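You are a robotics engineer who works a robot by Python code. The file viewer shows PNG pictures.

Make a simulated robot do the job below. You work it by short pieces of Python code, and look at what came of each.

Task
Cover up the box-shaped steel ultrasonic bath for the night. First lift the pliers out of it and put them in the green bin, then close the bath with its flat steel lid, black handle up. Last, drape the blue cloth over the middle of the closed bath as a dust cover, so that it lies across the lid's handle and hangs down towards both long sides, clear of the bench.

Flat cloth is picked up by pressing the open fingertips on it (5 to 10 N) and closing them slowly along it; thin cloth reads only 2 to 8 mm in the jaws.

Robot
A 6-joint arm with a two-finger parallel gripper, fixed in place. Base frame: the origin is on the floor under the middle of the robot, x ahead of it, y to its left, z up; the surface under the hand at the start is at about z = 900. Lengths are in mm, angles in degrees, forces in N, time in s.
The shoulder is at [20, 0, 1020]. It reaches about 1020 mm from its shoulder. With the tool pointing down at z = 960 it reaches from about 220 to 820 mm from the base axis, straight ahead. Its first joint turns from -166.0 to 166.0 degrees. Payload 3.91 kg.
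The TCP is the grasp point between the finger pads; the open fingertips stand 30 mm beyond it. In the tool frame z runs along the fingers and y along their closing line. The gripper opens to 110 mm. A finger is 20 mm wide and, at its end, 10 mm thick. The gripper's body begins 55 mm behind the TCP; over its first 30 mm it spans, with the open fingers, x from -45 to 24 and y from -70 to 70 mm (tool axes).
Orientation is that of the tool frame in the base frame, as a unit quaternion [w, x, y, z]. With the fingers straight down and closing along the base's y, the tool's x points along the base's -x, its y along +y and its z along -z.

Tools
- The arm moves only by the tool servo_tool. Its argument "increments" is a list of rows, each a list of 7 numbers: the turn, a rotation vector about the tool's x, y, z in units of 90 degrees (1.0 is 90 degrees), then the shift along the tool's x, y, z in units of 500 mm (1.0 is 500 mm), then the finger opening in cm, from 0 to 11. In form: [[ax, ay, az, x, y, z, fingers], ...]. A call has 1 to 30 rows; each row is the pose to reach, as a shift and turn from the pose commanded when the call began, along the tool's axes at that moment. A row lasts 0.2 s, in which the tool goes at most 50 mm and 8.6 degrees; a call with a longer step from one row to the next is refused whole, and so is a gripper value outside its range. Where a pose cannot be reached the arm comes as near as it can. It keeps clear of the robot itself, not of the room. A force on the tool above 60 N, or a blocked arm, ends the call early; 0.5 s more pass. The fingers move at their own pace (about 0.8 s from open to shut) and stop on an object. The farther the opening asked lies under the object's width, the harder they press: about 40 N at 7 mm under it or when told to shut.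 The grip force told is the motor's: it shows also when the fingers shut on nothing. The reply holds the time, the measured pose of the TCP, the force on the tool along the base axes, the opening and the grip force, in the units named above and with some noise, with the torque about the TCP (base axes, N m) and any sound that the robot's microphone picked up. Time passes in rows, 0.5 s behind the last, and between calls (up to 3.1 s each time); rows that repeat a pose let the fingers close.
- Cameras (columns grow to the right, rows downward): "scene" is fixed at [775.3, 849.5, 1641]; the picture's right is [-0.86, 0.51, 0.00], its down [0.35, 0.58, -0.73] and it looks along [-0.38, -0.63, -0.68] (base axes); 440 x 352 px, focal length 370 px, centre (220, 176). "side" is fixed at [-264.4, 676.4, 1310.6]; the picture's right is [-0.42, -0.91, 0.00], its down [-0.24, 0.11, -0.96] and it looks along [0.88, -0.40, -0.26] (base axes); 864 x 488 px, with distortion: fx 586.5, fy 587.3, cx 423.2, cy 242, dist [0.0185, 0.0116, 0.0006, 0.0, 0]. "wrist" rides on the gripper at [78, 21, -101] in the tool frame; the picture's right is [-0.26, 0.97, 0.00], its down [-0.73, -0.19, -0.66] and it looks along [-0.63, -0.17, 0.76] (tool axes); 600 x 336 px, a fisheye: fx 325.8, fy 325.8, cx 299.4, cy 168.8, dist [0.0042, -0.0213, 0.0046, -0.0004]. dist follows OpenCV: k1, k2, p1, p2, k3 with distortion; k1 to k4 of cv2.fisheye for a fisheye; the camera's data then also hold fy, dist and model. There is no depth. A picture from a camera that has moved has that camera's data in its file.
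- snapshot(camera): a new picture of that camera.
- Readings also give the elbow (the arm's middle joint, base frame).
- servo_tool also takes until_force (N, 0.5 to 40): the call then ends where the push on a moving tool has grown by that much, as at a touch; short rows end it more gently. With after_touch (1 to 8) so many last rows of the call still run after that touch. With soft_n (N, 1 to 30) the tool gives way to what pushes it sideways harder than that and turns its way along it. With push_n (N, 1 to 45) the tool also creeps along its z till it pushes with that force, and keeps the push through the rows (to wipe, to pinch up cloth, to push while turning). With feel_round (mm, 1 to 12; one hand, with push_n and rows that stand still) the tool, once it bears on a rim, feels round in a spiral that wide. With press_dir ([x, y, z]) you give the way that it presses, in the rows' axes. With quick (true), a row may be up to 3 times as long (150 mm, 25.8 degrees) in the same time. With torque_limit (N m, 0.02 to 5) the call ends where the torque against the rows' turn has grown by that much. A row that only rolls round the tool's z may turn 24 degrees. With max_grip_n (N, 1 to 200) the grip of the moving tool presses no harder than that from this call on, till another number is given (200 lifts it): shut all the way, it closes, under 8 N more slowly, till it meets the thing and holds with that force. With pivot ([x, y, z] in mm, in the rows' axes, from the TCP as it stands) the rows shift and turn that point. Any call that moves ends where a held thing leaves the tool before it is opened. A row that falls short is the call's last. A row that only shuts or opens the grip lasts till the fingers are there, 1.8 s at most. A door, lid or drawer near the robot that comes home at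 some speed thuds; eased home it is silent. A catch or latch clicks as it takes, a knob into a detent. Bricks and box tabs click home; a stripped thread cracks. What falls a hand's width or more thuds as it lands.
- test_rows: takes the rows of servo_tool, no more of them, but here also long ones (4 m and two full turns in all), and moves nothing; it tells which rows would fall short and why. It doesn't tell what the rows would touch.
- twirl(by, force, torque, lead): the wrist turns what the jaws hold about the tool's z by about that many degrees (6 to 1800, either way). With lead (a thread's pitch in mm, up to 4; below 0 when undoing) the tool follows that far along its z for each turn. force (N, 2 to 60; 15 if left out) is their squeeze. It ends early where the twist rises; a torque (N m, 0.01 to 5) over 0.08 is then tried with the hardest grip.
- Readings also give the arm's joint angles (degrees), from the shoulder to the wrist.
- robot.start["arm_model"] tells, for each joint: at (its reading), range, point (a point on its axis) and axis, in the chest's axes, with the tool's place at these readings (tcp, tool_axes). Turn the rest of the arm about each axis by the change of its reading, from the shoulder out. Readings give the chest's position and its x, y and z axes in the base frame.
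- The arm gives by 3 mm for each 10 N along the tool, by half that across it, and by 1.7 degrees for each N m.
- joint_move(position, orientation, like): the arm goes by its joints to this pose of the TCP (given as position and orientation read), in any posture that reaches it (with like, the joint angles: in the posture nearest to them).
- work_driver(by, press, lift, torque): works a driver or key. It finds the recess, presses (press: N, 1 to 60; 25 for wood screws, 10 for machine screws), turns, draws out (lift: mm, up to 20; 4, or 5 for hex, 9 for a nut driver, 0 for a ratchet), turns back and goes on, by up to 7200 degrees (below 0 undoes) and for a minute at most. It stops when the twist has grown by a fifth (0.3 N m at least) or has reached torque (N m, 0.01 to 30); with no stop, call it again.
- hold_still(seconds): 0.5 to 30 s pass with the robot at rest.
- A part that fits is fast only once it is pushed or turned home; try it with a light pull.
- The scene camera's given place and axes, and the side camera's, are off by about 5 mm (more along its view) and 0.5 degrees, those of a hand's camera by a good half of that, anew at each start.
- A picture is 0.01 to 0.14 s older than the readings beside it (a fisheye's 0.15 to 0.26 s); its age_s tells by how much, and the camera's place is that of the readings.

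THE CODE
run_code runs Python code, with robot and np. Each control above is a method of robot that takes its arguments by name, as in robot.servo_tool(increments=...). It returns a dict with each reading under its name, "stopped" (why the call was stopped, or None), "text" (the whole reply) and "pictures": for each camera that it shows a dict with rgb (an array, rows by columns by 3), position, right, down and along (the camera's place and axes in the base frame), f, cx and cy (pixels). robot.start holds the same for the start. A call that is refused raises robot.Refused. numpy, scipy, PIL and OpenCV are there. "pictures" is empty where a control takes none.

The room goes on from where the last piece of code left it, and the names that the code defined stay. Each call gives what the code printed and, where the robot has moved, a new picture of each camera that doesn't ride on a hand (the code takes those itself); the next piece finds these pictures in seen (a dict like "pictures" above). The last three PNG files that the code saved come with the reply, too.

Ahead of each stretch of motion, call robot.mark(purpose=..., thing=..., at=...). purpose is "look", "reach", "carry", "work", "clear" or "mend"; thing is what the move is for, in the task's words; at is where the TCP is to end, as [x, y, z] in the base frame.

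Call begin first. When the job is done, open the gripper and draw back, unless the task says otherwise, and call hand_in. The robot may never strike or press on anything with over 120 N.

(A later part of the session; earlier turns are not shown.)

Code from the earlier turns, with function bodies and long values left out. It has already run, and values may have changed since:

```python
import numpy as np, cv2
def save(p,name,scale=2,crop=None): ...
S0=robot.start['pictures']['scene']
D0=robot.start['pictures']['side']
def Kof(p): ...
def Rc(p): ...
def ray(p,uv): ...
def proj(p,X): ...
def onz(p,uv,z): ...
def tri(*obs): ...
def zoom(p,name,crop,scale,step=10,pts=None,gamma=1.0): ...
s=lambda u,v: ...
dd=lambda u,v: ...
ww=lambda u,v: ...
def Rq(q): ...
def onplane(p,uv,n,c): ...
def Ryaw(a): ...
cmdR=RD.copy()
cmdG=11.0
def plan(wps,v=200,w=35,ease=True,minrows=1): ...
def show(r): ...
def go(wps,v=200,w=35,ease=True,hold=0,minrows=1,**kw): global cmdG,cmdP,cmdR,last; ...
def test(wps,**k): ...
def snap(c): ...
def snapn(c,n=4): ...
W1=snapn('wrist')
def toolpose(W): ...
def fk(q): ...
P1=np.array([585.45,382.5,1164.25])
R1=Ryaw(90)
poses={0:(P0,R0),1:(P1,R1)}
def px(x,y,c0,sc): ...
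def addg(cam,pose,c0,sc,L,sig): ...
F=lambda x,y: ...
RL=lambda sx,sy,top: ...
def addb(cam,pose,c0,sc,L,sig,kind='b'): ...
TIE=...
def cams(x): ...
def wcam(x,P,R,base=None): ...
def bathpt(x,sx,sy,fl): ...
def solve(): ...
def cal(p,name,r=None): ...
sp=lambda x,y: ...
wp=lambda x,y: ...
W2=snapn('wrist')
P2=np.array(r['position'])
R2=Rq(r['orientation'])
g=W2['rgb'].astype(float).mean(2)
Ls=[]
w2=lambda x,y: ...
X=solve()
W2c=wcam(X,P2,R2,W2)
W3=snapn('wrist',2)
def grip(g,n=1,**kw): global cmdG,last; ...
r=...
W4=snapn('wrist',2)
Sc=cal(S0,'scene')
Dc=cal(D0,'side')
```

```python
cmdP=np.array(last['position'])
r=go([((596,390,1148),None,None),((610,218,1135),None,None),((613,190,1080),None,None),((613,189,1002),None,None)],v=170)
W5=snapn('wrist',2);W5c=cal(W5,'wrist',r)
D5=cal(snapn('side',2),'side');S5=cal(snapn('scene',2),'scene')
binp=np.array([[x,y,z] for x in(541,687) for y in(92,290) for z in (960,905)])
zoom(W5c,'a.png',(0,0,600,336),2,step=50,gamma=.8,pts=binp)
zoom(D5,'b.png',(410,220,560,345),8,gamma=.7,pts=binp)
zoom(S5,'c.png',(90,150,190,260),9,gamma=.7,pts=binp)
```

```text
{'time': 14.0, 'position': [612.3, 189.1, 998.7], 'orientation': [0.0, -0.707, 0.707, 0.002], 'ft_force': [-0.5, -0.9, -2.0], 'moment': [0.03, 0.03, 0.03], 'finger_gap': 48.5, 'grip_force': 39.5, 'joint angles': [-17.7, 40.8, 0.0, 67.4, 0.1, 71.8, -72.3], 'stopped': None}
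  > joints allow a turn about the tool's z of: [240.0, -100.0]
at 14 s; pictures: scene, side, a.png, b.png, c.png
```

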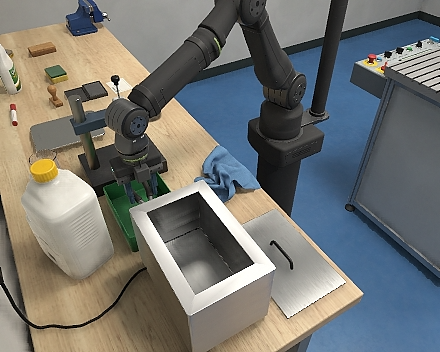

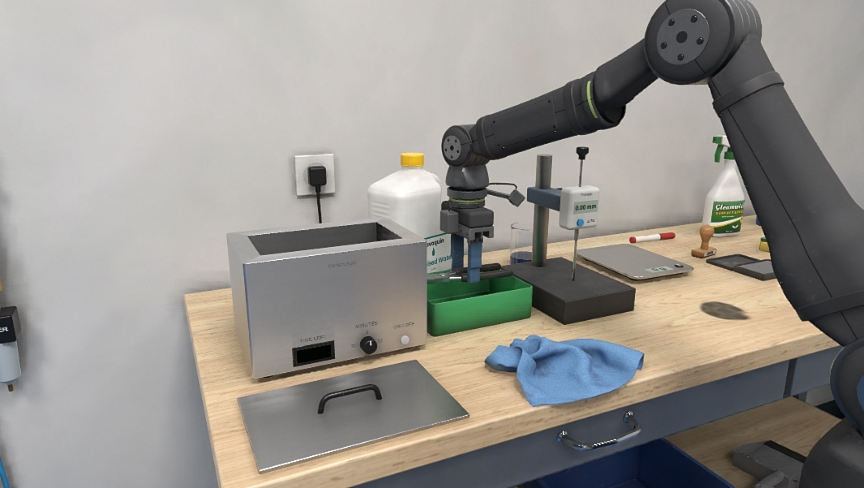

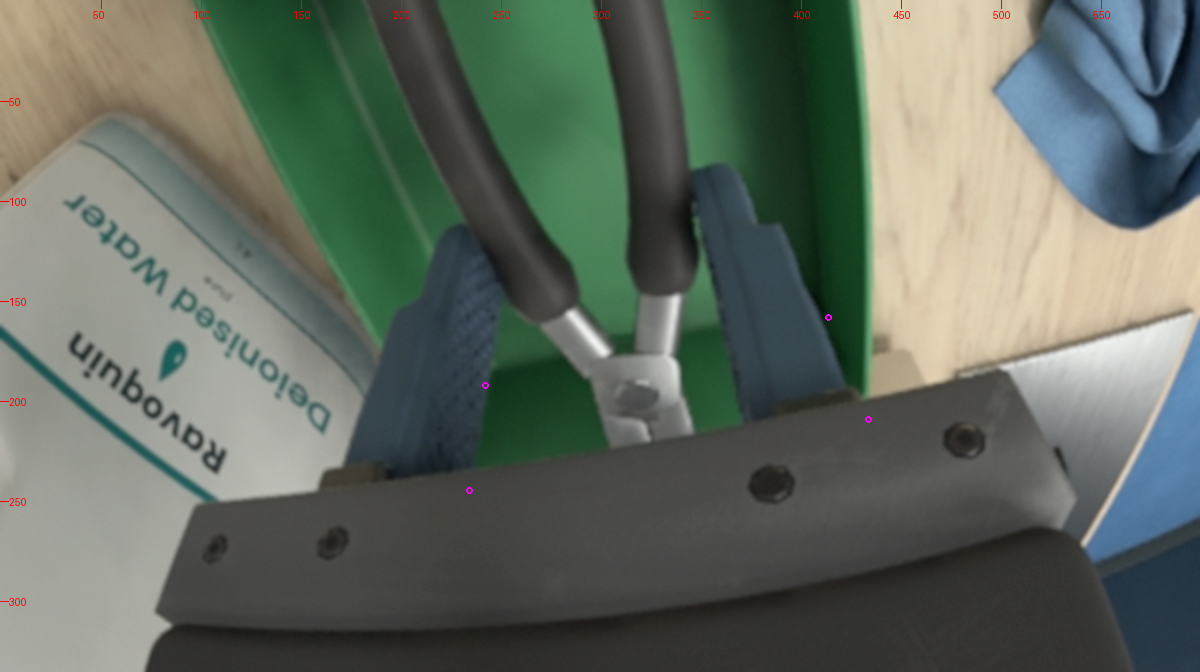

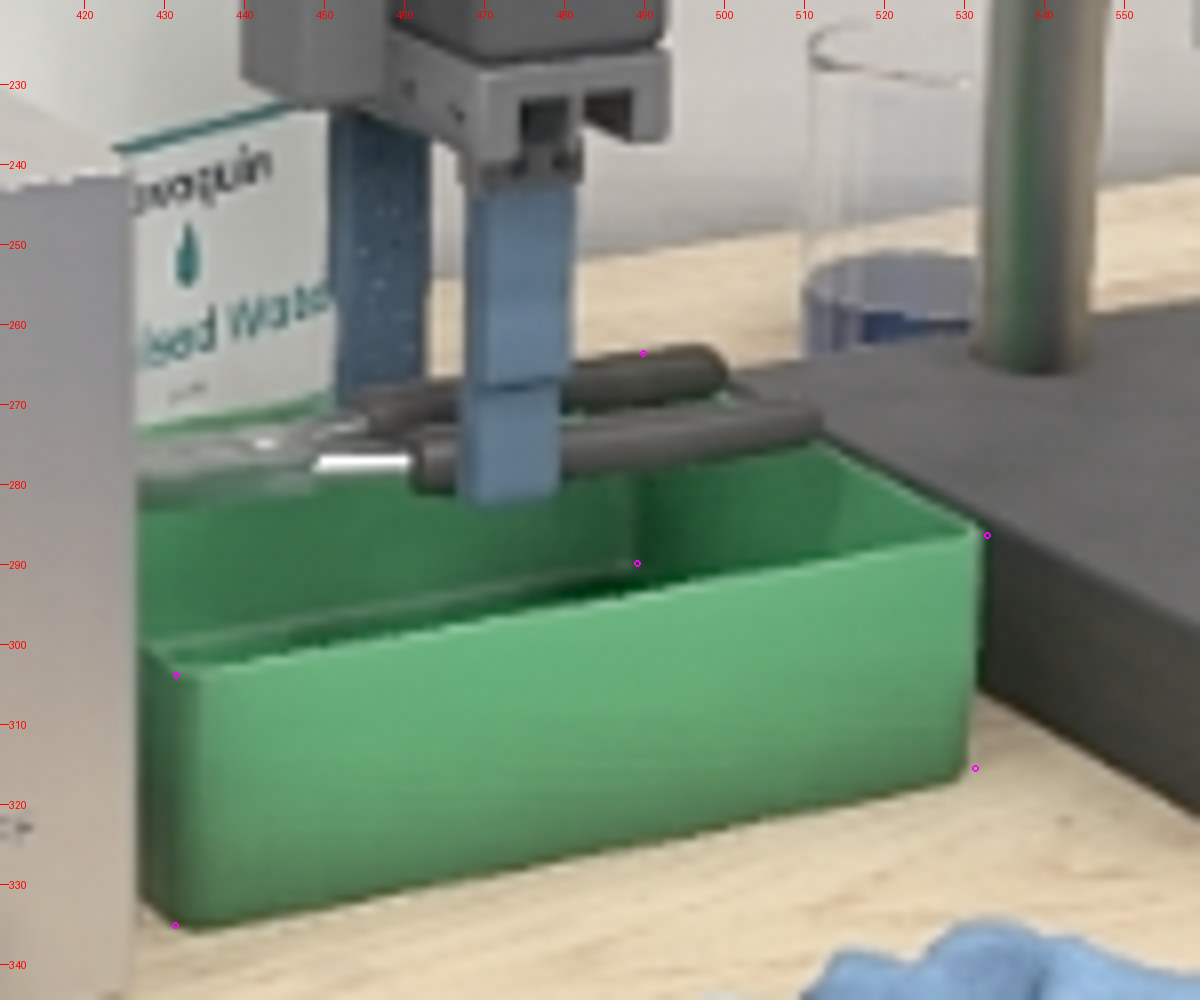

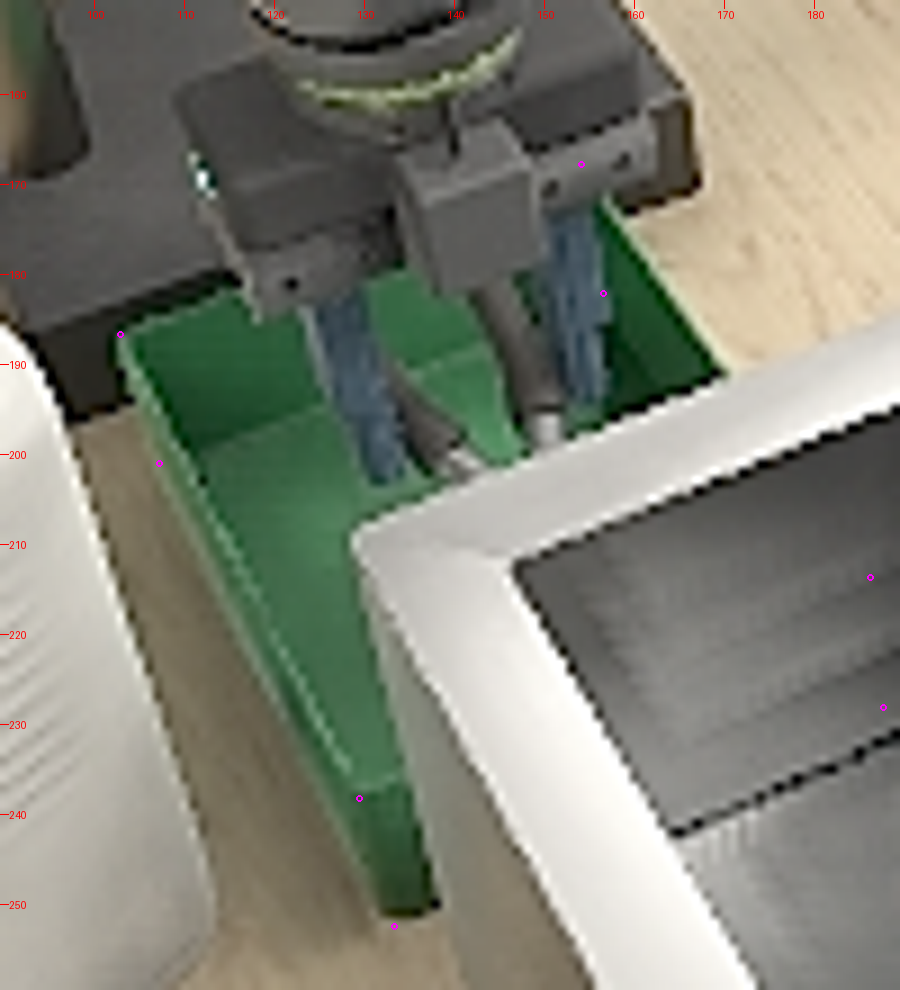

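```python
cmdP=np.array(last['position'])
print(onz(D5,px(822,415,(410,220),8),977),onplane(D5,px(822,415,(410,220),8),[1,0,0],612.3-21))
r=go([((612.5,188.5,948),None,None)],v=80)
cmdP=np.array(last['position'])
if not r['stopped']:
    r=go([((612.5,188.5,929),None,None)],v=15,until_force=3.5)
```

```text
[584.44 107.47 977.  ] [591.3  102.89 974.3 ]
{'time': 15.3, 'position': [614.3, 188.8, 947.7], 'orientation': [0.0, -0.707, 0.707, 0.002], 'ft_force': [0.6, -0.4, -1.9], 'moment': [-0.01, -0.05, -0.02], 'finger_gap': 48.5, 'grip_force': 39.7, 'joint angles': [-17.6, 44.0, 0.0, 70.1, 0.1, 66.0, -72.4], 'stopped': None}
  > joints allow a turn about the tool's z of: [240.0, -100.0]
{'time': 17.2, 'position': [613.3, 187.5, 935.6], 'orientation': [0.0, -0.707, 0.707, 0.002], 'ft_force': [0.2, -0.3, -1.5], 'moment': [0.03, -0.04, 0.0], 'finger_gap': 48.5, 'grip_force': 40.1, 'joint angles': [-17.5, 44.7, 0.0, 70.7, 0.2, 64.6, -72.4], 'stopped': "stopped in row 7: the force on the tool changed by as much as was asked; the commanded pose now lies on the row's line, as far along as the tool got"}
  > joints allow a turn about the tool's z of: [240.0, -100.0]
  > stopped in row 7: the force on the tool changed by as much as was asked; the commanded pose now lies on the row's line, as far along as the tool got
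at 17 s; pictures: scene, side
```

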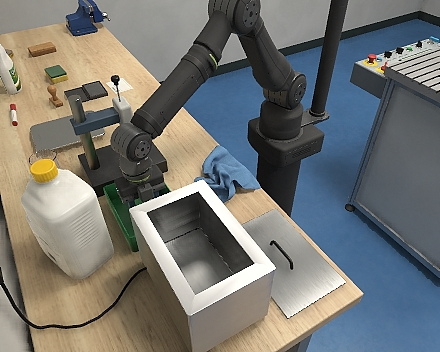

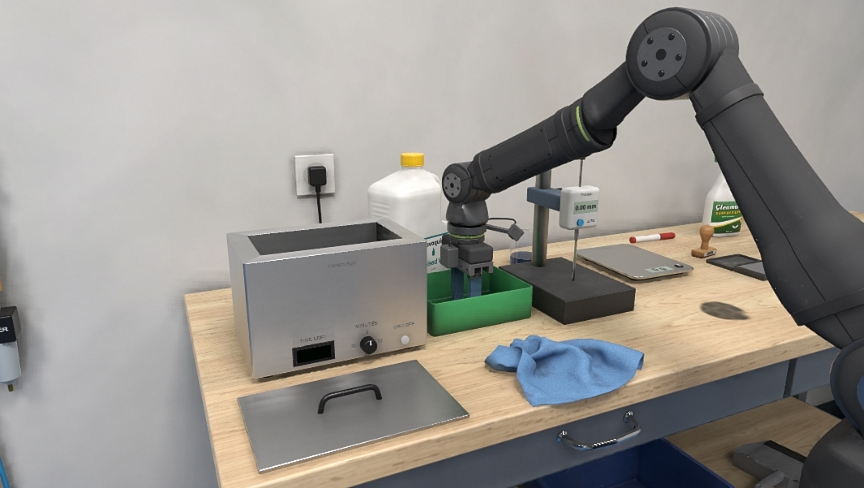

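```python
robot.mark(purpose='clear',thing='pliers',at=[450,190,1085])
grip(7.0)
r=go([((613,187.5,985),None,None),((585,187,1040),None,None),((450,190,1085),None,6.0)],v=190)
W6=cal(snapn('wrist'),'wrist',r);r6=r
zoom(W6,'a.png',(0,0,600,336),2.3,step=50,gamma=.9)
S6=cal(snapn('scene'),'scene');D6=cal(snapn('side'),'side')
zoom(S6,'b.png',(235,200,355,325),9)
zoom(D6,'c.png',(300,370,400,425),12,gamma=.8)
```

```text
{'time': 17.9, 'position': [613.4, 187.4, 935.7], 'orientation': [0.0, -0.707, 0.707, 0.002], 'ft_force': [0.5, 0.1, 0.6], 'moment': [0.02, -0.01, 0.01], 'finger_gap': 69.8, 'grip_force': 0.1, 'joint angles': [-17.5, 44.7, 0.0, 70.7, 0.2, 64.7, -72.4], 'stopped': None}
  > mean force: [0.12, 0.23, -0.42]
  > joints allow a turn about the tool's z of: [240.0, -100.0]
{'time': 20.2, 'position': [449.9, 190.0, 1088.4], 'orientation': [0.0, 0.709, -0.705, -0.001], 'ft_force': [-0.7, 0.5, -0.5], 'moment': [0.0, 0.01, 0.04], 'finger_gap': 58.9, 'grip_force': 0.0, 'joint angles': [-23.9, 16.8, 0.0, 88.9, 0.1, 74.3, -66.4], 'stopped': None}
  > joints allow a turn about the tool's z of: [230.0, -100.0]
at 20 s; pictures: scene, side, a.png, b.png, c.png
```

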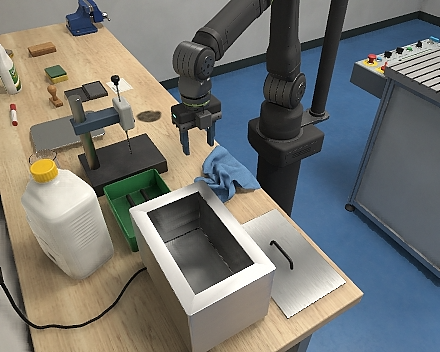

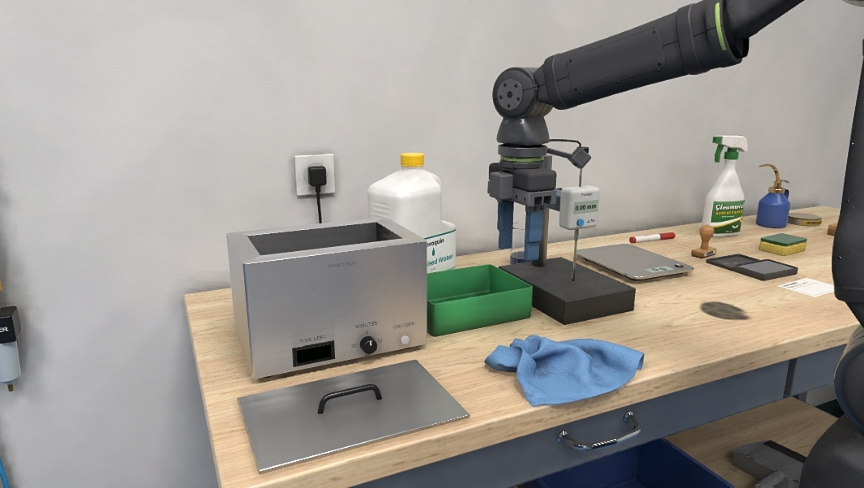

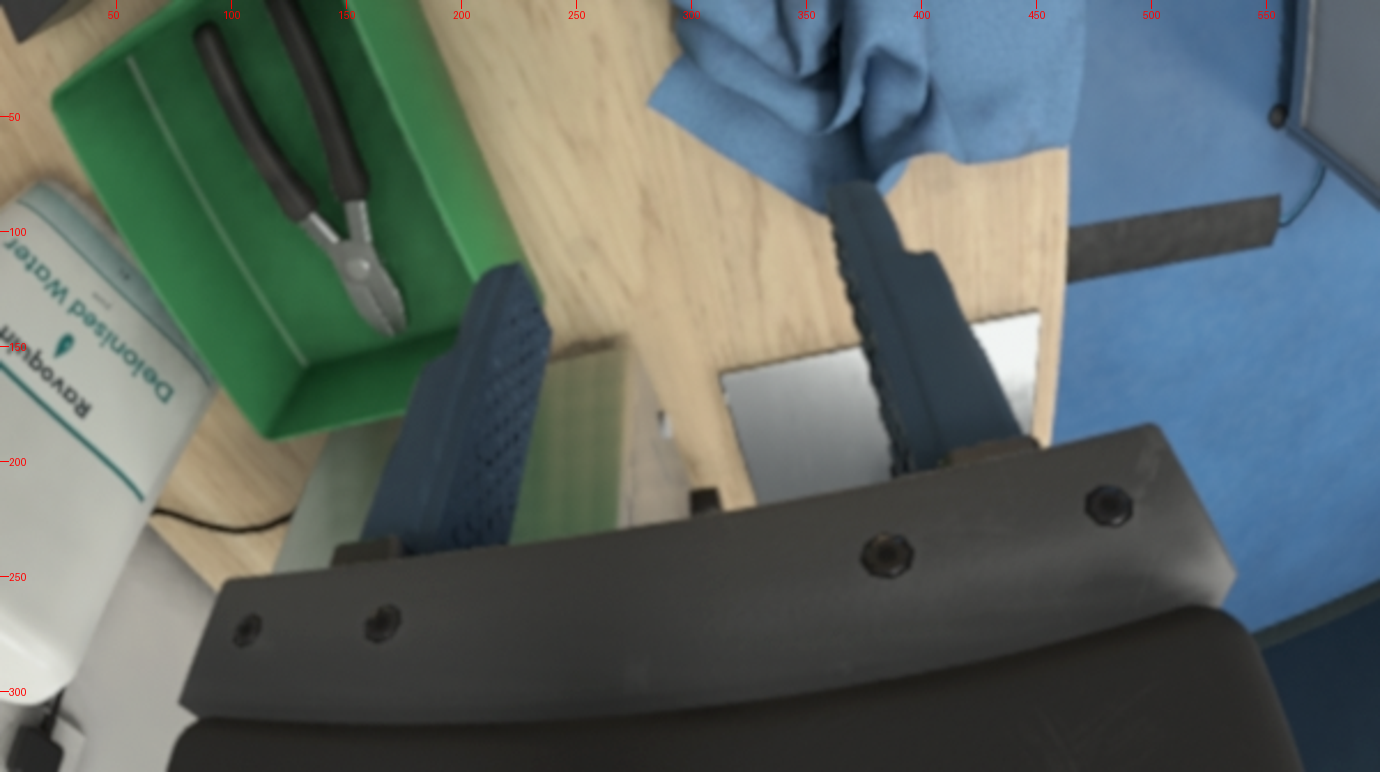

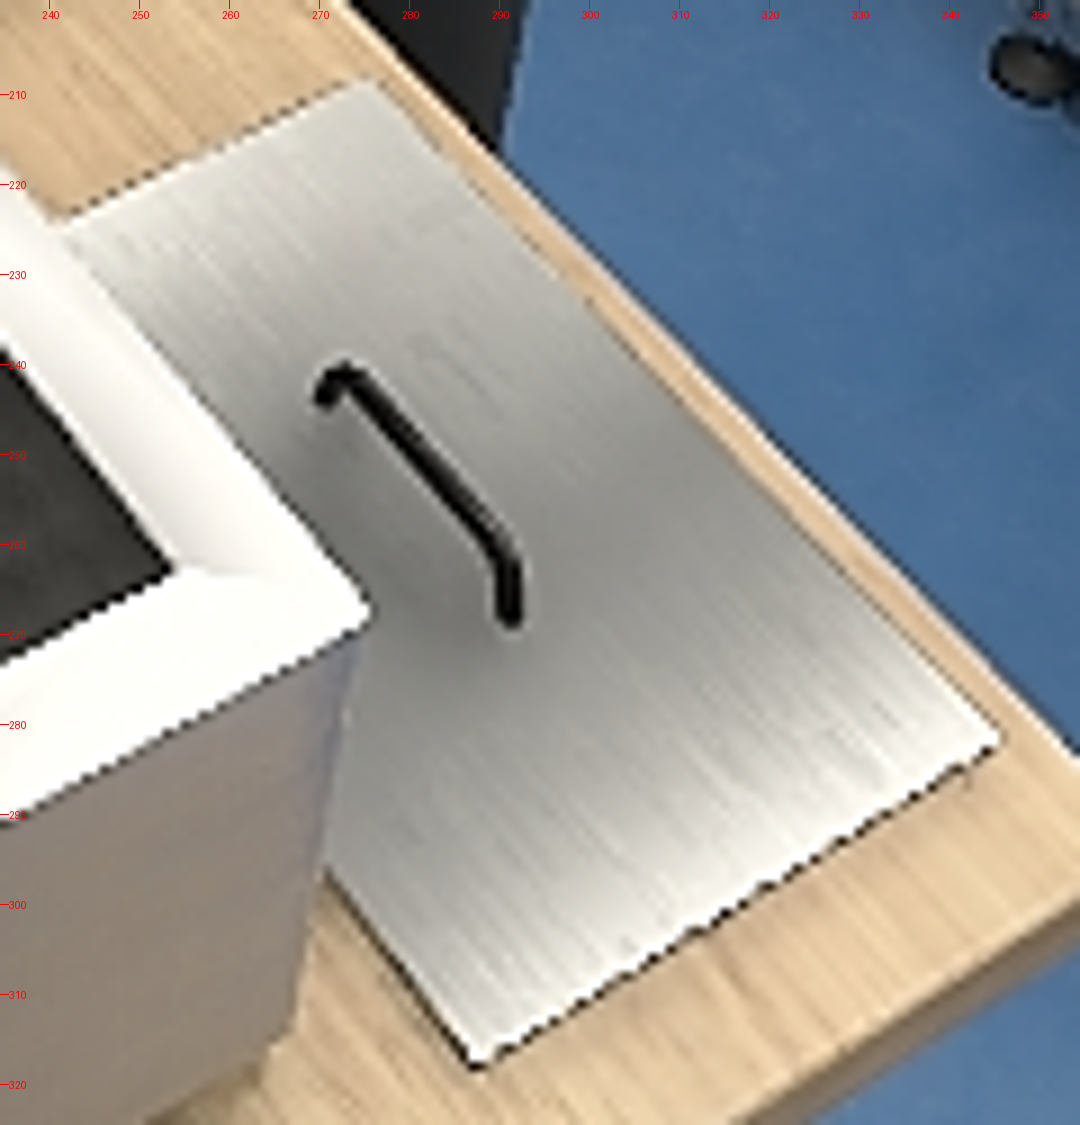

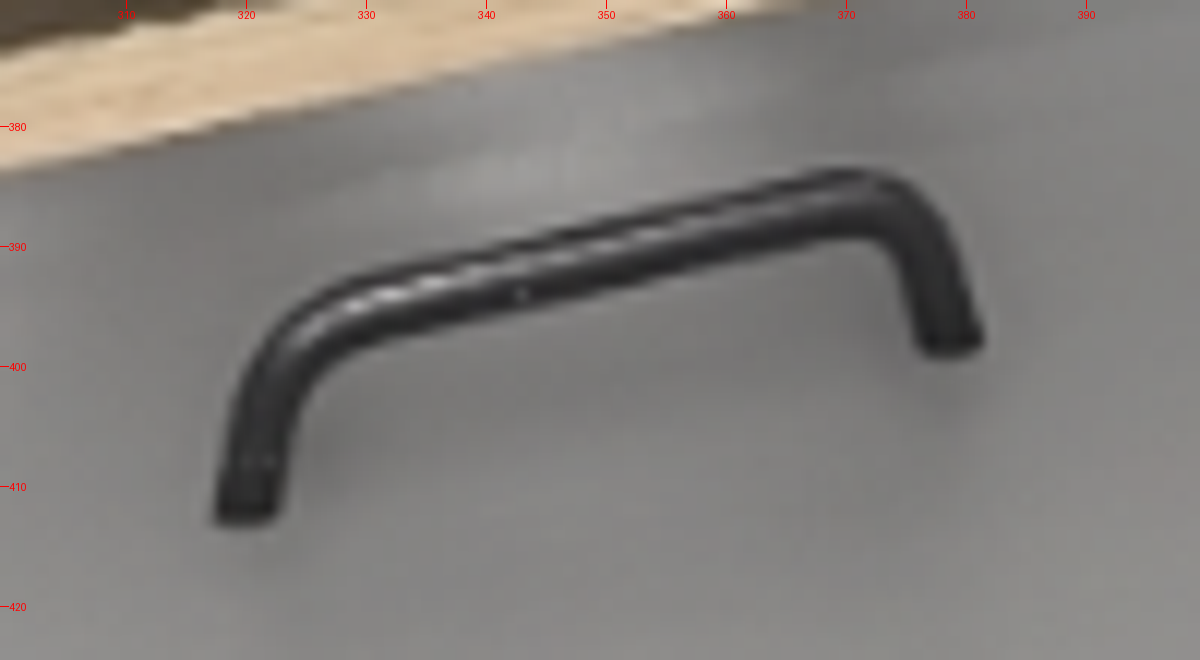

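```python
s6=lambda x,y:(S6,px(x,y,(235,200),9));d6=lambda x,y:(D6,px(x,y,(300,370),12));w6=lambda x,y:(W6,px(x,y,(0,0),2.3))
W1c=wcam(X,P1,R1,W1);w1=lambda x,y:(W1c,px(x,y,(0,0),2.4))
print('feet',tri(s6(325,398),d6(949,345),w1(1122,60)),tri(s6(511,618),d6(246,513),w1(1124,197)))
print('bar',onplane(*d6(600,252),[1,0,0],389.5),onplane(*d6(600,220),[1,0,0],389.5),onplane(*d6(600,286),[1,0,0],389.5))
print('corners',onz(*w6(722,374),904.5),onz(*w6(1040,311),904.5),onz(*s6(370,76),904.5),onz(*s6(1004,740),904.5),onz(*s6(477,1068),904.5))
for xy in [(578,100),(58,312),(488,1063),(1096,722)]: print('outer',onz(Sc,px(*xy,(120,165),7),1079.3))
print(proj(Dc,[[389,479,927]]))
```

```text
feet (array([390. , 439.1, 906.1]), [0.7, 0.6, 0.1]) (array([390. , 518.8, 905.9]), [0.4, 0.3, 0.5])
bar [389.5  479.02 926.92] [389.5  478.88 930.69] [389.5  479.16 922.91]
corners [471.29 348.52 904.5 ] [307.   348.47 904.5 ] [307.07 348.65 904.5 ] [306.92 608.39 904.5 ] [472.2  608.69 904.5 ]
outer [ 505.43  314.83 1079.3 ]
outer [ 678.93  316.51 1079.3 ]
outer [ 675.9   585.04 1079.3 ]
outer [ 503.62  583.31 1079.3 ]
[[349.6  390.64]]
at 20 s; pictures: none, as the robot has not moved
```

```python
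cmdP=np.array(last['position'])
robot.mark(purpose='reach',thing='flat steel lid',at=[389.7,478.8,941])
r=go([((400,400,1040),None,4.6),((389.7,476,992),None,4.0),((389.7,478.8,942),None,None)],v=170)
W7=cal(snapn('wrist',2),'wrist',r)
zoom(W7,'a.png',(0,0,600,336),2,step=50,pts=[[389.7,y,927] for y in (455,479,503)])
```

```text
{'time': 23.1, 'position': [387.2, 479.5, 942.2], 'orientation': [0.0, 0.709, -0.706, 0.0], 'ft_force': [0.9, -0.2, -0.4], 'moment': [-0.01, 0.05, -0.02], 'finger_gap': 39.9, 'grip_force': 0.1, 'joint angles': [-52.6, 42.0, 0.0, 74.4, 0.0, 63.7, -37.6], 'stopped': None}
  > joints allow a turn about the tool's z of: [210.0, -130.0]
at 23 s; pictures: scene, side, a.png
```

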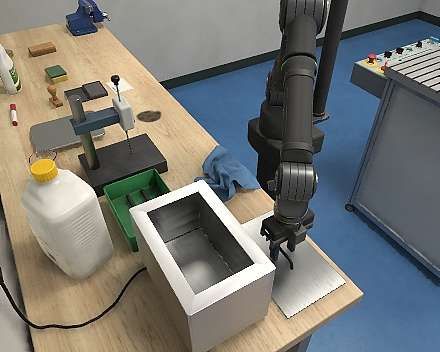

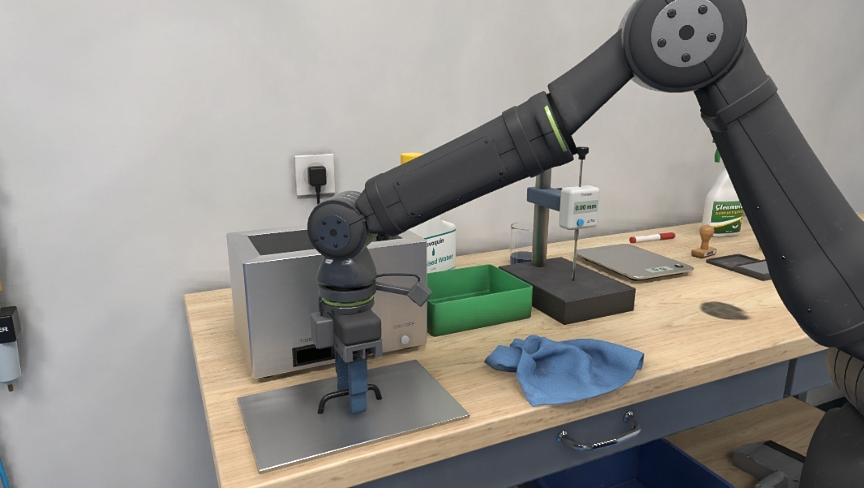

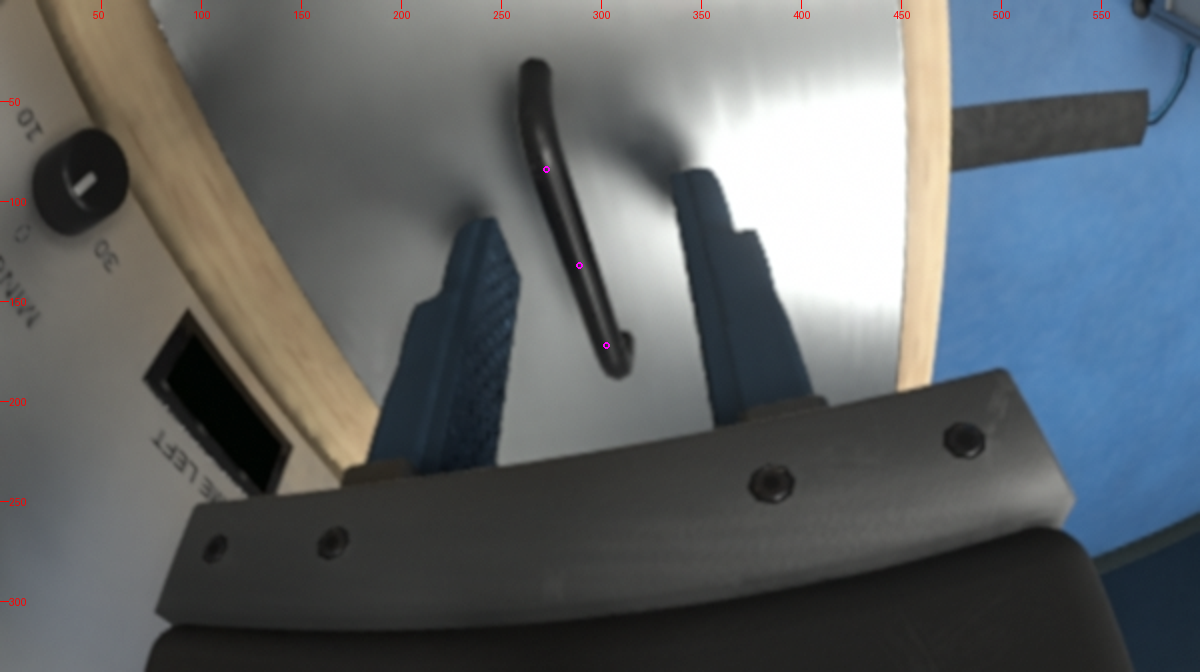

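```python
cmdP=np.array(last['position'])
d=cmdR.T@(np.array([389.3,478.8,941])-cmdP)/500
r=robot.servo_tool(increments=[[0,0,0,*map(float,d),0.0]]*4);show(r);cmdG=0.0;last=r
Pg=np.array(r['position'])
if 3<r['finger_gap']<11 and r['grip_force']>20:
    cmdP=Pg.copy()
    robot.mark(purpose='carry',thing='flat steel lid',at=[591,449.5,1119])
    r=go([((386,478,1000),None,None),((392,476,1115),None,None),((450,468,1158),None,None),((570,452,1155),None,None),((591,449.5,1136),None,None)],v=150)
W8=cal(snapn('wrist',2),'wrist',r);S8=cal(snapn('scene',3),'scene');D8=cal(snapn('side',2),'side')
zoom(W8,'a.png',(0,0,600,336),2,step=50)
zoom(S8,'b.png',(120,165,290,330),7)
zoom(D8,'c.png',(220,170,440,290),6)
```

```text
{'time': 24.0, 'position': [389.0, 476.6, 940.9], 'orientation': [0.0, 0.709, -0.706, 0.0], 'ft_force': [0.3, 0.0, -0.7], 'moment': [-0.06, 0.01, -0.03], 'finger_gap': 7.0, 'grip_force': 39.3, 'joint angles': [-52.3, 42.1, 0.0, 74.5, 0.0, 63.5, -37.9], 'stopped': None}
  > mean force: [-0.21, 0.36, -0.2]
  > joints allow a turn about the tool's z of: [210.0, -130.0]
{'time': 25.8, 'position': [398.9, 476.9, 1122.4], 'orientation': [0.0, 0.709, -0.706, 0.0], 'ft_force': [-0.6, 0.1, 0.2], 'moment': [0.01, -0.01, -0.02], 'finger_gap': 0.2, 'grip_force': 31.2, 'joint angles': [-51.5, 34.2, 0.0, 59.6, 0.0, 86.2, -38.7], 'stopped': 'stopped in row 7: the held thing left the tool; the commanded pose is now the measured one'}
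  > joints allow a turn about the tool's z of: [210.0, -130.0]
  > stopped in row 7: the held thing left the tool; the commanded pose is now the measured one
at 26 s; pictures: scene, side, a.png, b.png, c.png
```

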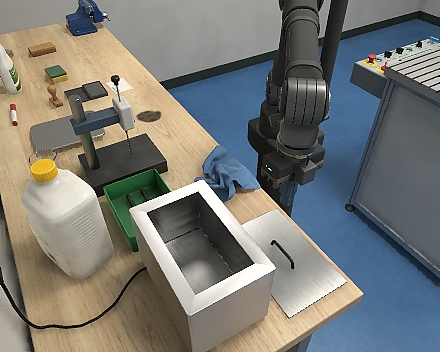

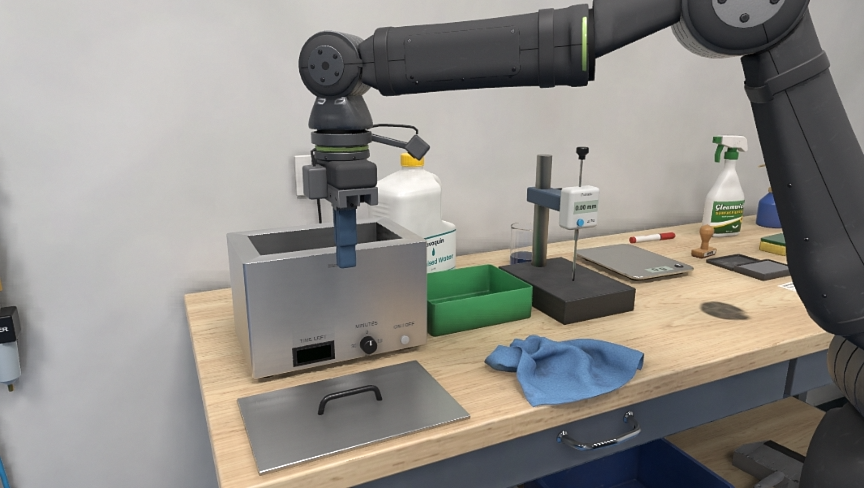

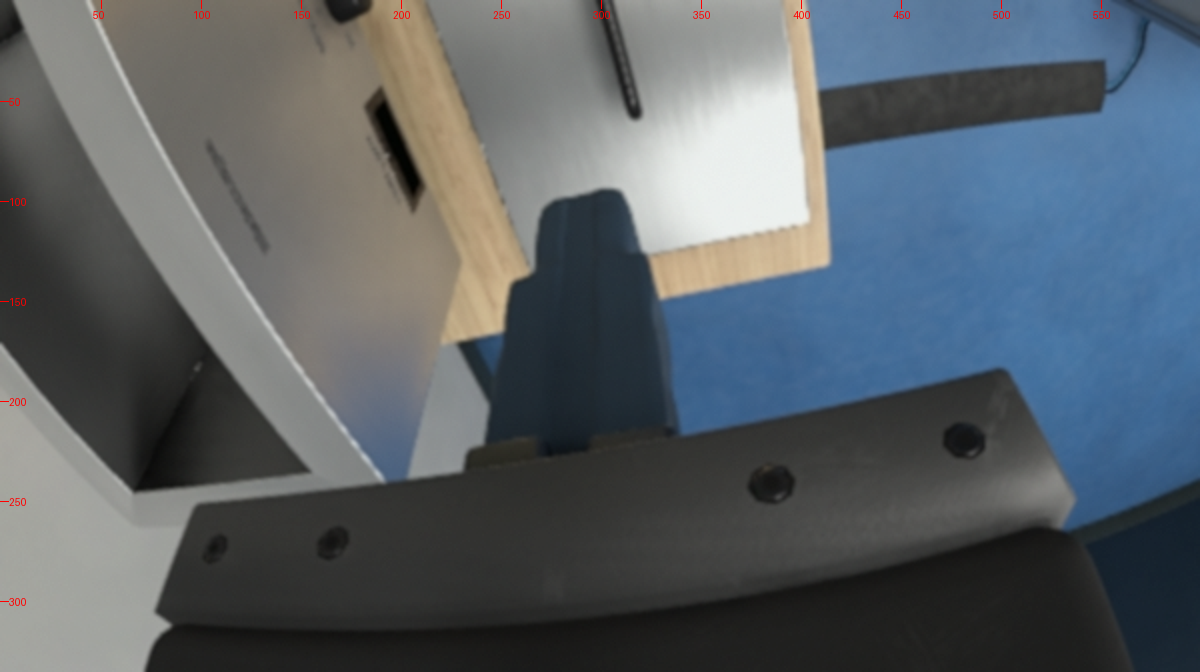

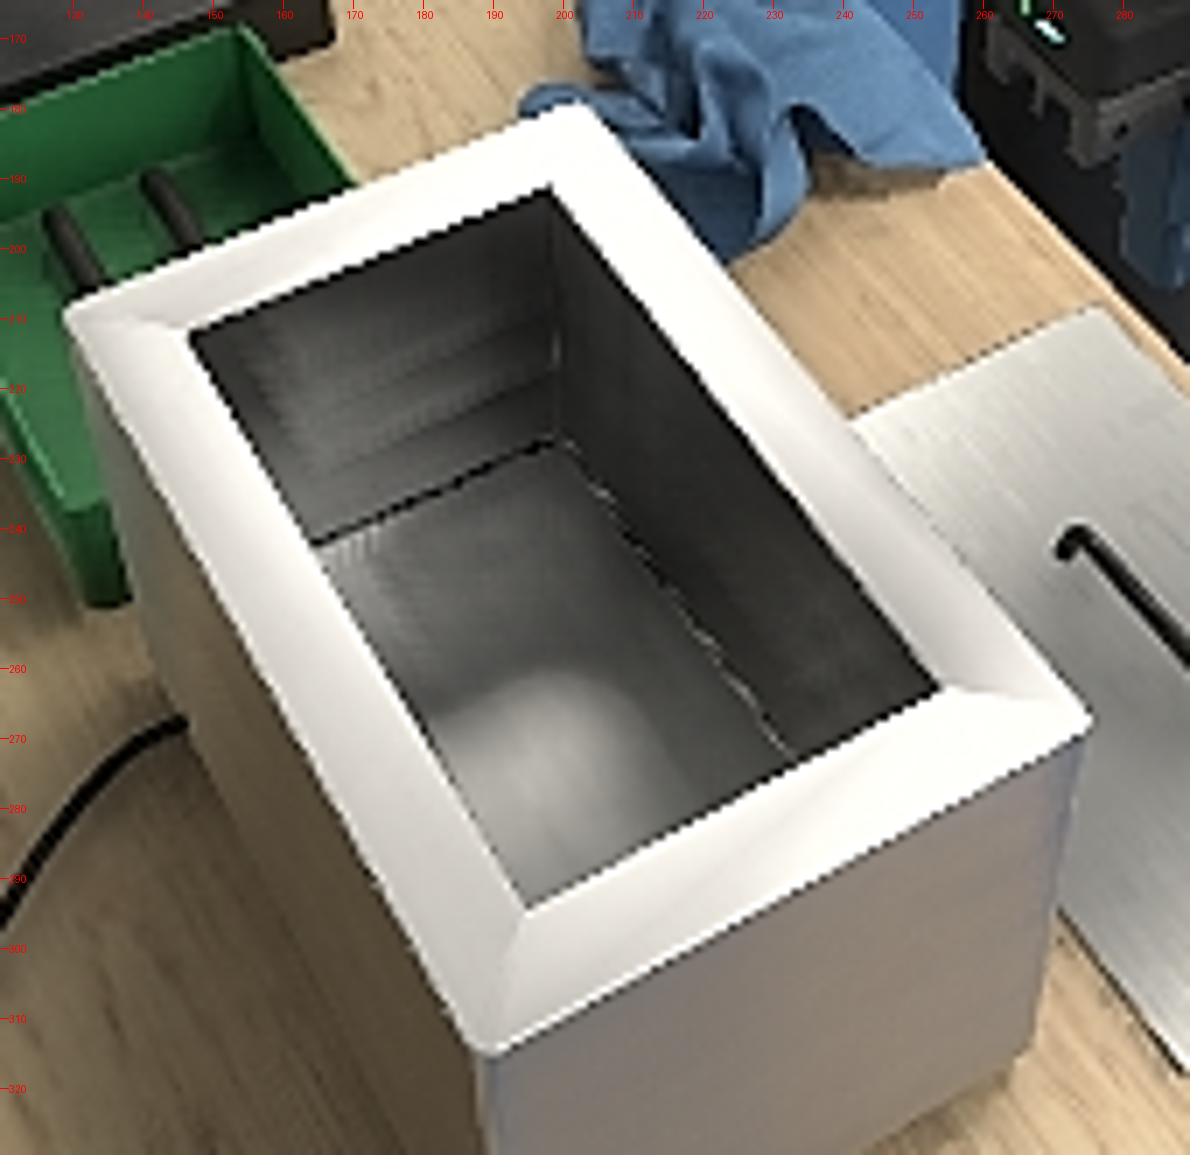

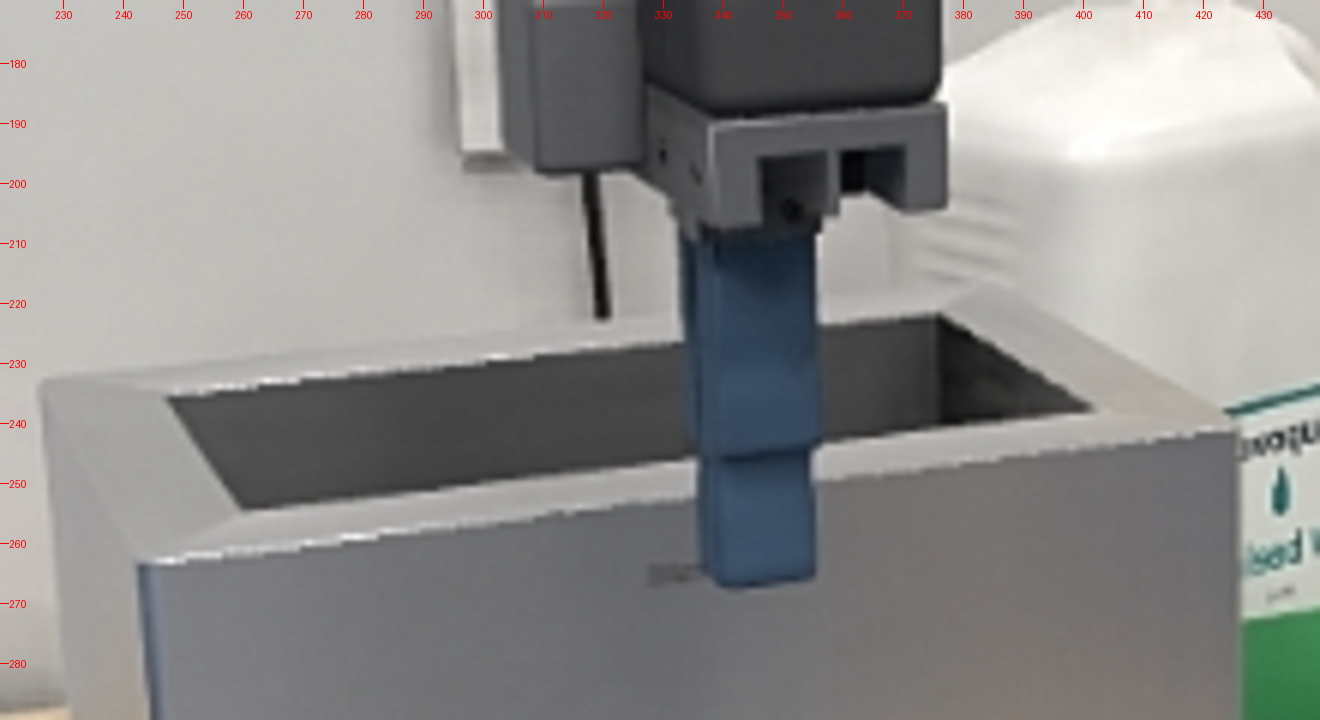

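```python
print(last['text'])
zoom(S8,'b.png',(235,200,355,325),9)
zoom(D8,'c.png',(300,370,400,425),12,gamma=.8)
zoom(D8,'a.png',(230,395,330,480),12,gamma=.8)
w8=lambda x,y:(W8,px(x,y,(0,0),2))
print(onz(*w8(809,221),904.5),onz(*w8(652,254),904.5),onz(*w8(428,3),904.5),onz(*w8(527,263),904.5),onz(*w8(784,3),904.5),onz(*w8(608,3),927),onz(*w8(632,100),927))
```

```text
time: 25.8
position: [398.9, 476.9, 1122.4]
orientation: [0.0, 0.709, -0.706, 0.0]
ft_force: [-0.6, 0.1, 0.2]
moment: [0.01, -0.01, -0.02]
finger_gap: 0.2
grip_force: 31.2
joint angles: [-51.5, 34.2, 0.0, 59.6, 0.0, 86.2, -38.7]
elbow: [149.8, 167.1, 1384.0]
joints allow a turn about the tool's z of: [210.0, -130.0]
chest position: [0.2, 0.3, 1020.0]
chest axes: [[1.0, 0.0, 0.0], [0.0, 1.0, -0.0001], [0.0, 0.0001, 1.0]]
stopped in row 7: the held thing left the tool; the commanded pose is now the measured one
[304.79 612.26 904.5 ] [399.83 613.41 904.5 ] [472.39 438.52 904.5 ] [472.93 600.75 904.5 ] [304.35 481.67 904.5 ] [387.98 459.79 927.  ] [388.74 508.97 927.  ]
at 26 s; pictures: b.png, c.png, a.png
```

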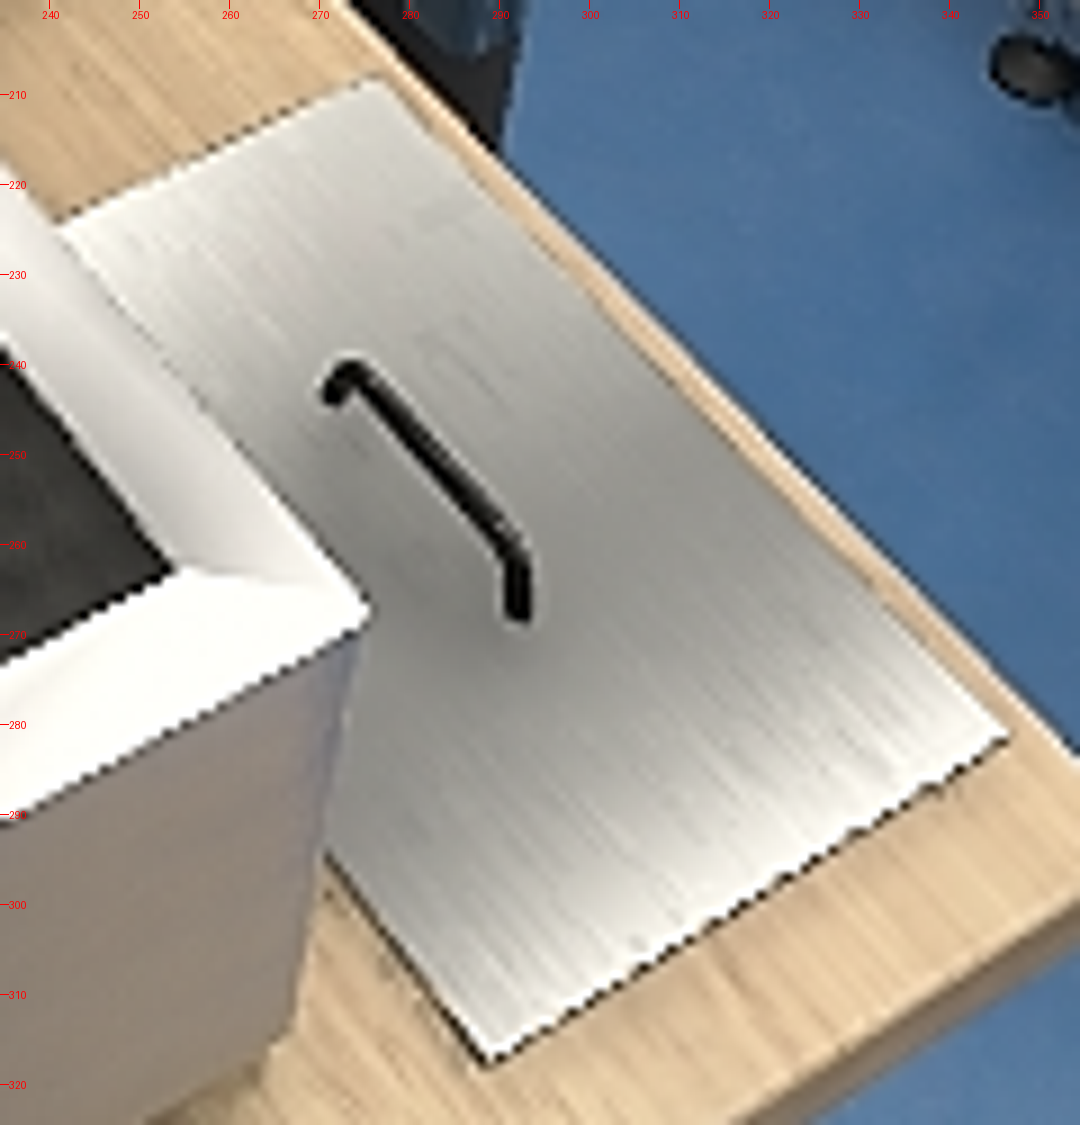

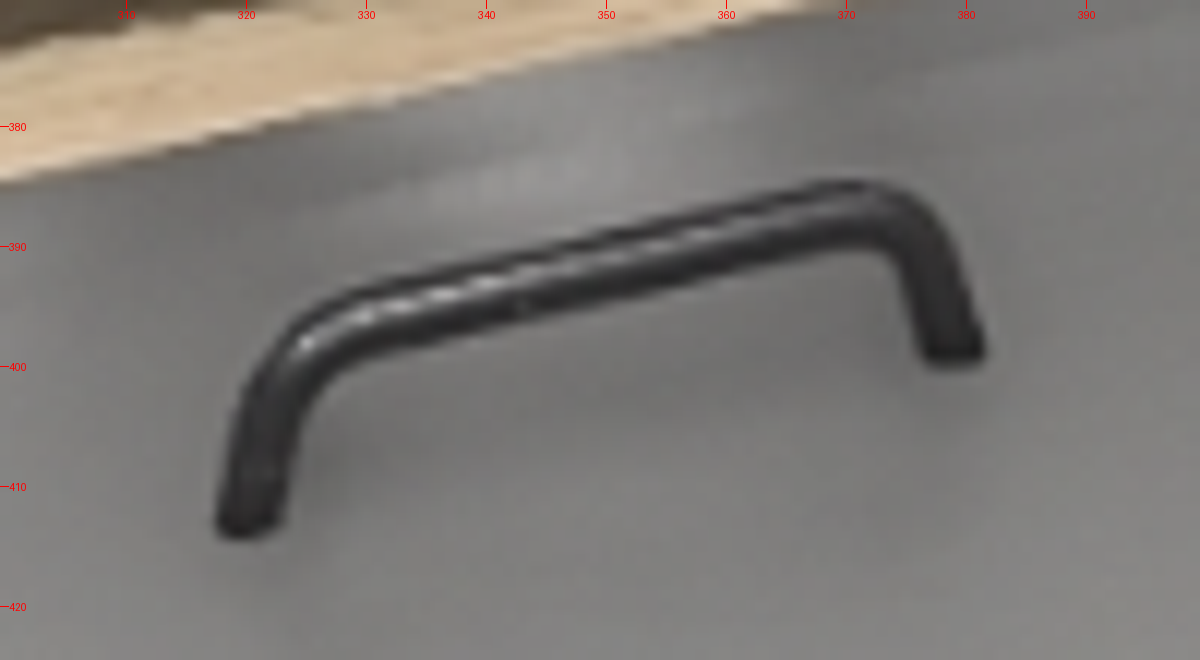

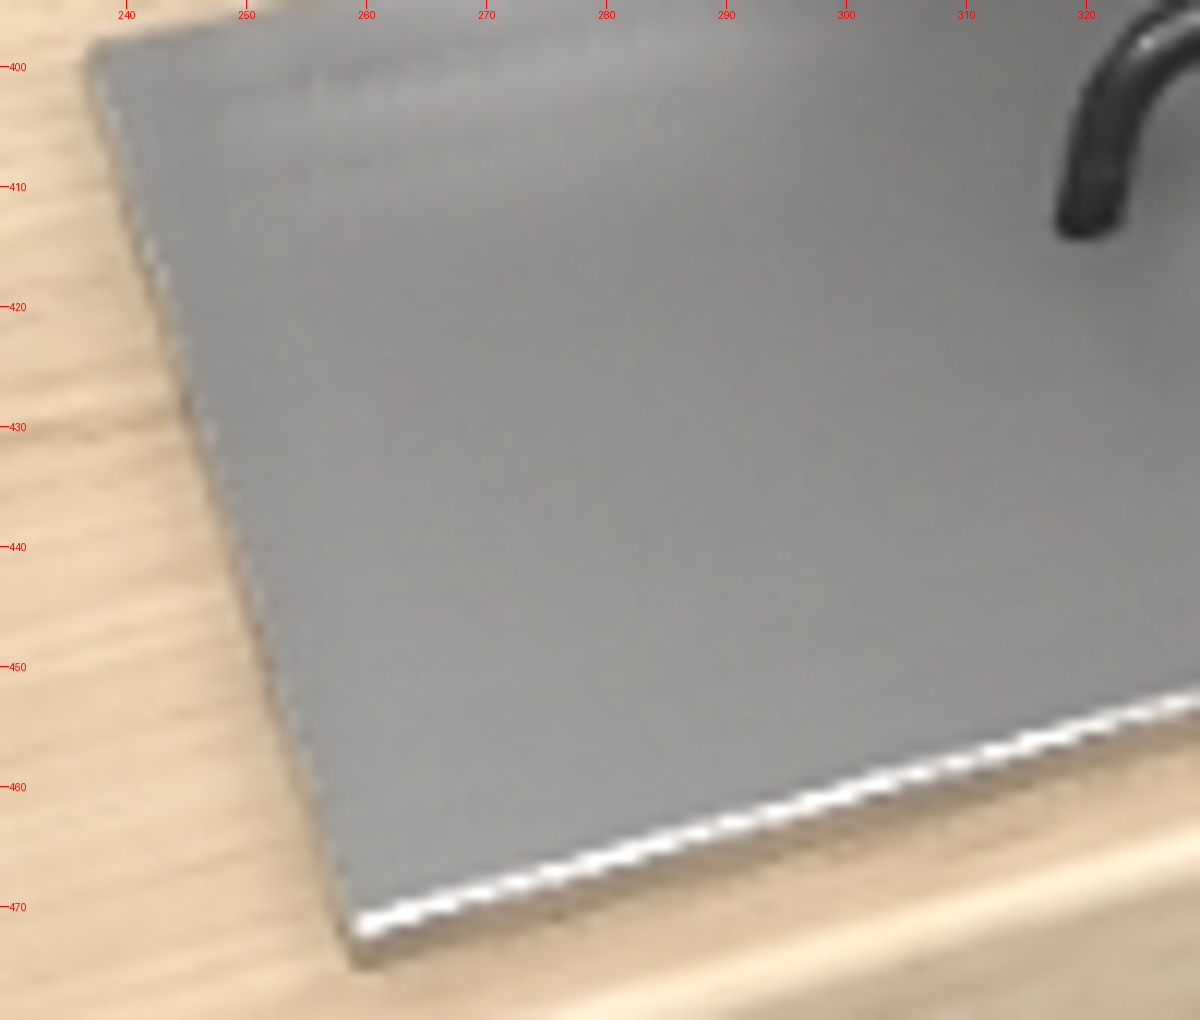

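```python
cmdP=np.array(last['position'])
robot.mark(purpose='mend',thing='flat steel lid',at=[387.8,479,938])
r=go([((389,479,1010),None,3.6),((387.8,479,948),None,None)],v=160)
cmdP=np.array(last['position'])
r=go([((387.8,479.3,937),None,None)],v=25,until_force=5)
r=grip(0.0,max_grip_n=200)
Pg=np.array(r['position'])
W9=cal(snapn('wrist',2),'wrist',r);D9=snapn('side',2)
cmdP=Pg.copy()
r=go([(Pg+[0,0,14],None,None)],v=20,hold=3)
W10=cal(snapn('wrist',2),'wrist',r);D10=snapn('side',2)
zoom(W9,'a.png',(200,0,400,240),4,step=20)
zoom(W10,'b.png',(200,0,400,240),4,step=20)
zoom(D10,'c.png',(220,320,490,488),5)
```

```text
{'time': 27.6, 'position': [389.2, 476.2, 946.8], 'orientation': [0.0, 0.709, -0.706, 0.0], 'ft_force': [-0.4, 0.0, -0.3], 'moment': [-0.02, -0.01, -0.01], 'finger_gap': 36.2, 'grip_force': 0.2, 'joint angles': [-52.3, 41.7, 0.0, 74.3, 0.0, 64.2, -37.9], 'stopped': None}
  > joints allow a turn about the tool's z of: [210.0, -130.0]
{'time': 28.8, 'position': [386.0, 480.5, 938.6], 'orientation': [0.0, 0.709, -0.706, 0.0], 'ft_force': [0.0, -0.3, -0.1], 'moment': [-0.01, -0.03, 0.01], 'finger_gap': 36.2, 'grip_force': 0.2, 'joint angles': [-52.7, 42.5, 0.0, 74.3, 0.0, 63.4, -37.5], 'stopped': None}
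  > joints allow a turn about the tool's z of: [210.0, -130.0]
{'time': 29.6, 'position': [385.9, 480.5, 938.7], 'orientation': [0.0, 0.709, -0.706, 0.0], 'ft_force': [-0.1, -0.4, -0.1], 'moment': [0.01, -0.04, 0.0], 'finger_gap': 7.2, 'grip_force': 40.1, 'joint angles': [-52.7, 42.5, 0.0, 74.3, 0.0, 63.4, -37.5], 'stopped': None}
  > mean force: [-0.11, -0.11, 0.28]
  > joints allow a turn about the tool's z of: [210.0, -130.0]
{'time': 31.3, 'position': [387.4, 479.6, 950.1], 'orientation': [0.0, 0.709, -0.706, 0.0], 'ft_force': [0.1, -0.4, -2.0], 'moment': [0.02, -0.02, 0.0], 'finger_gap': 7.2, 'grip_force': 39.9, 'joint angles': [-52.7, 41.5, 0.0, 73.8, 0.0, 64.9, -37.5], 'stopped': None}
  > mean force: [-0.06, 0.09, -1.64]
  > joints allow a turn about the tool's z of: [210.0, -130.0]
at 31 s; pictures: scene, side, a.png, b.png, c.png
```

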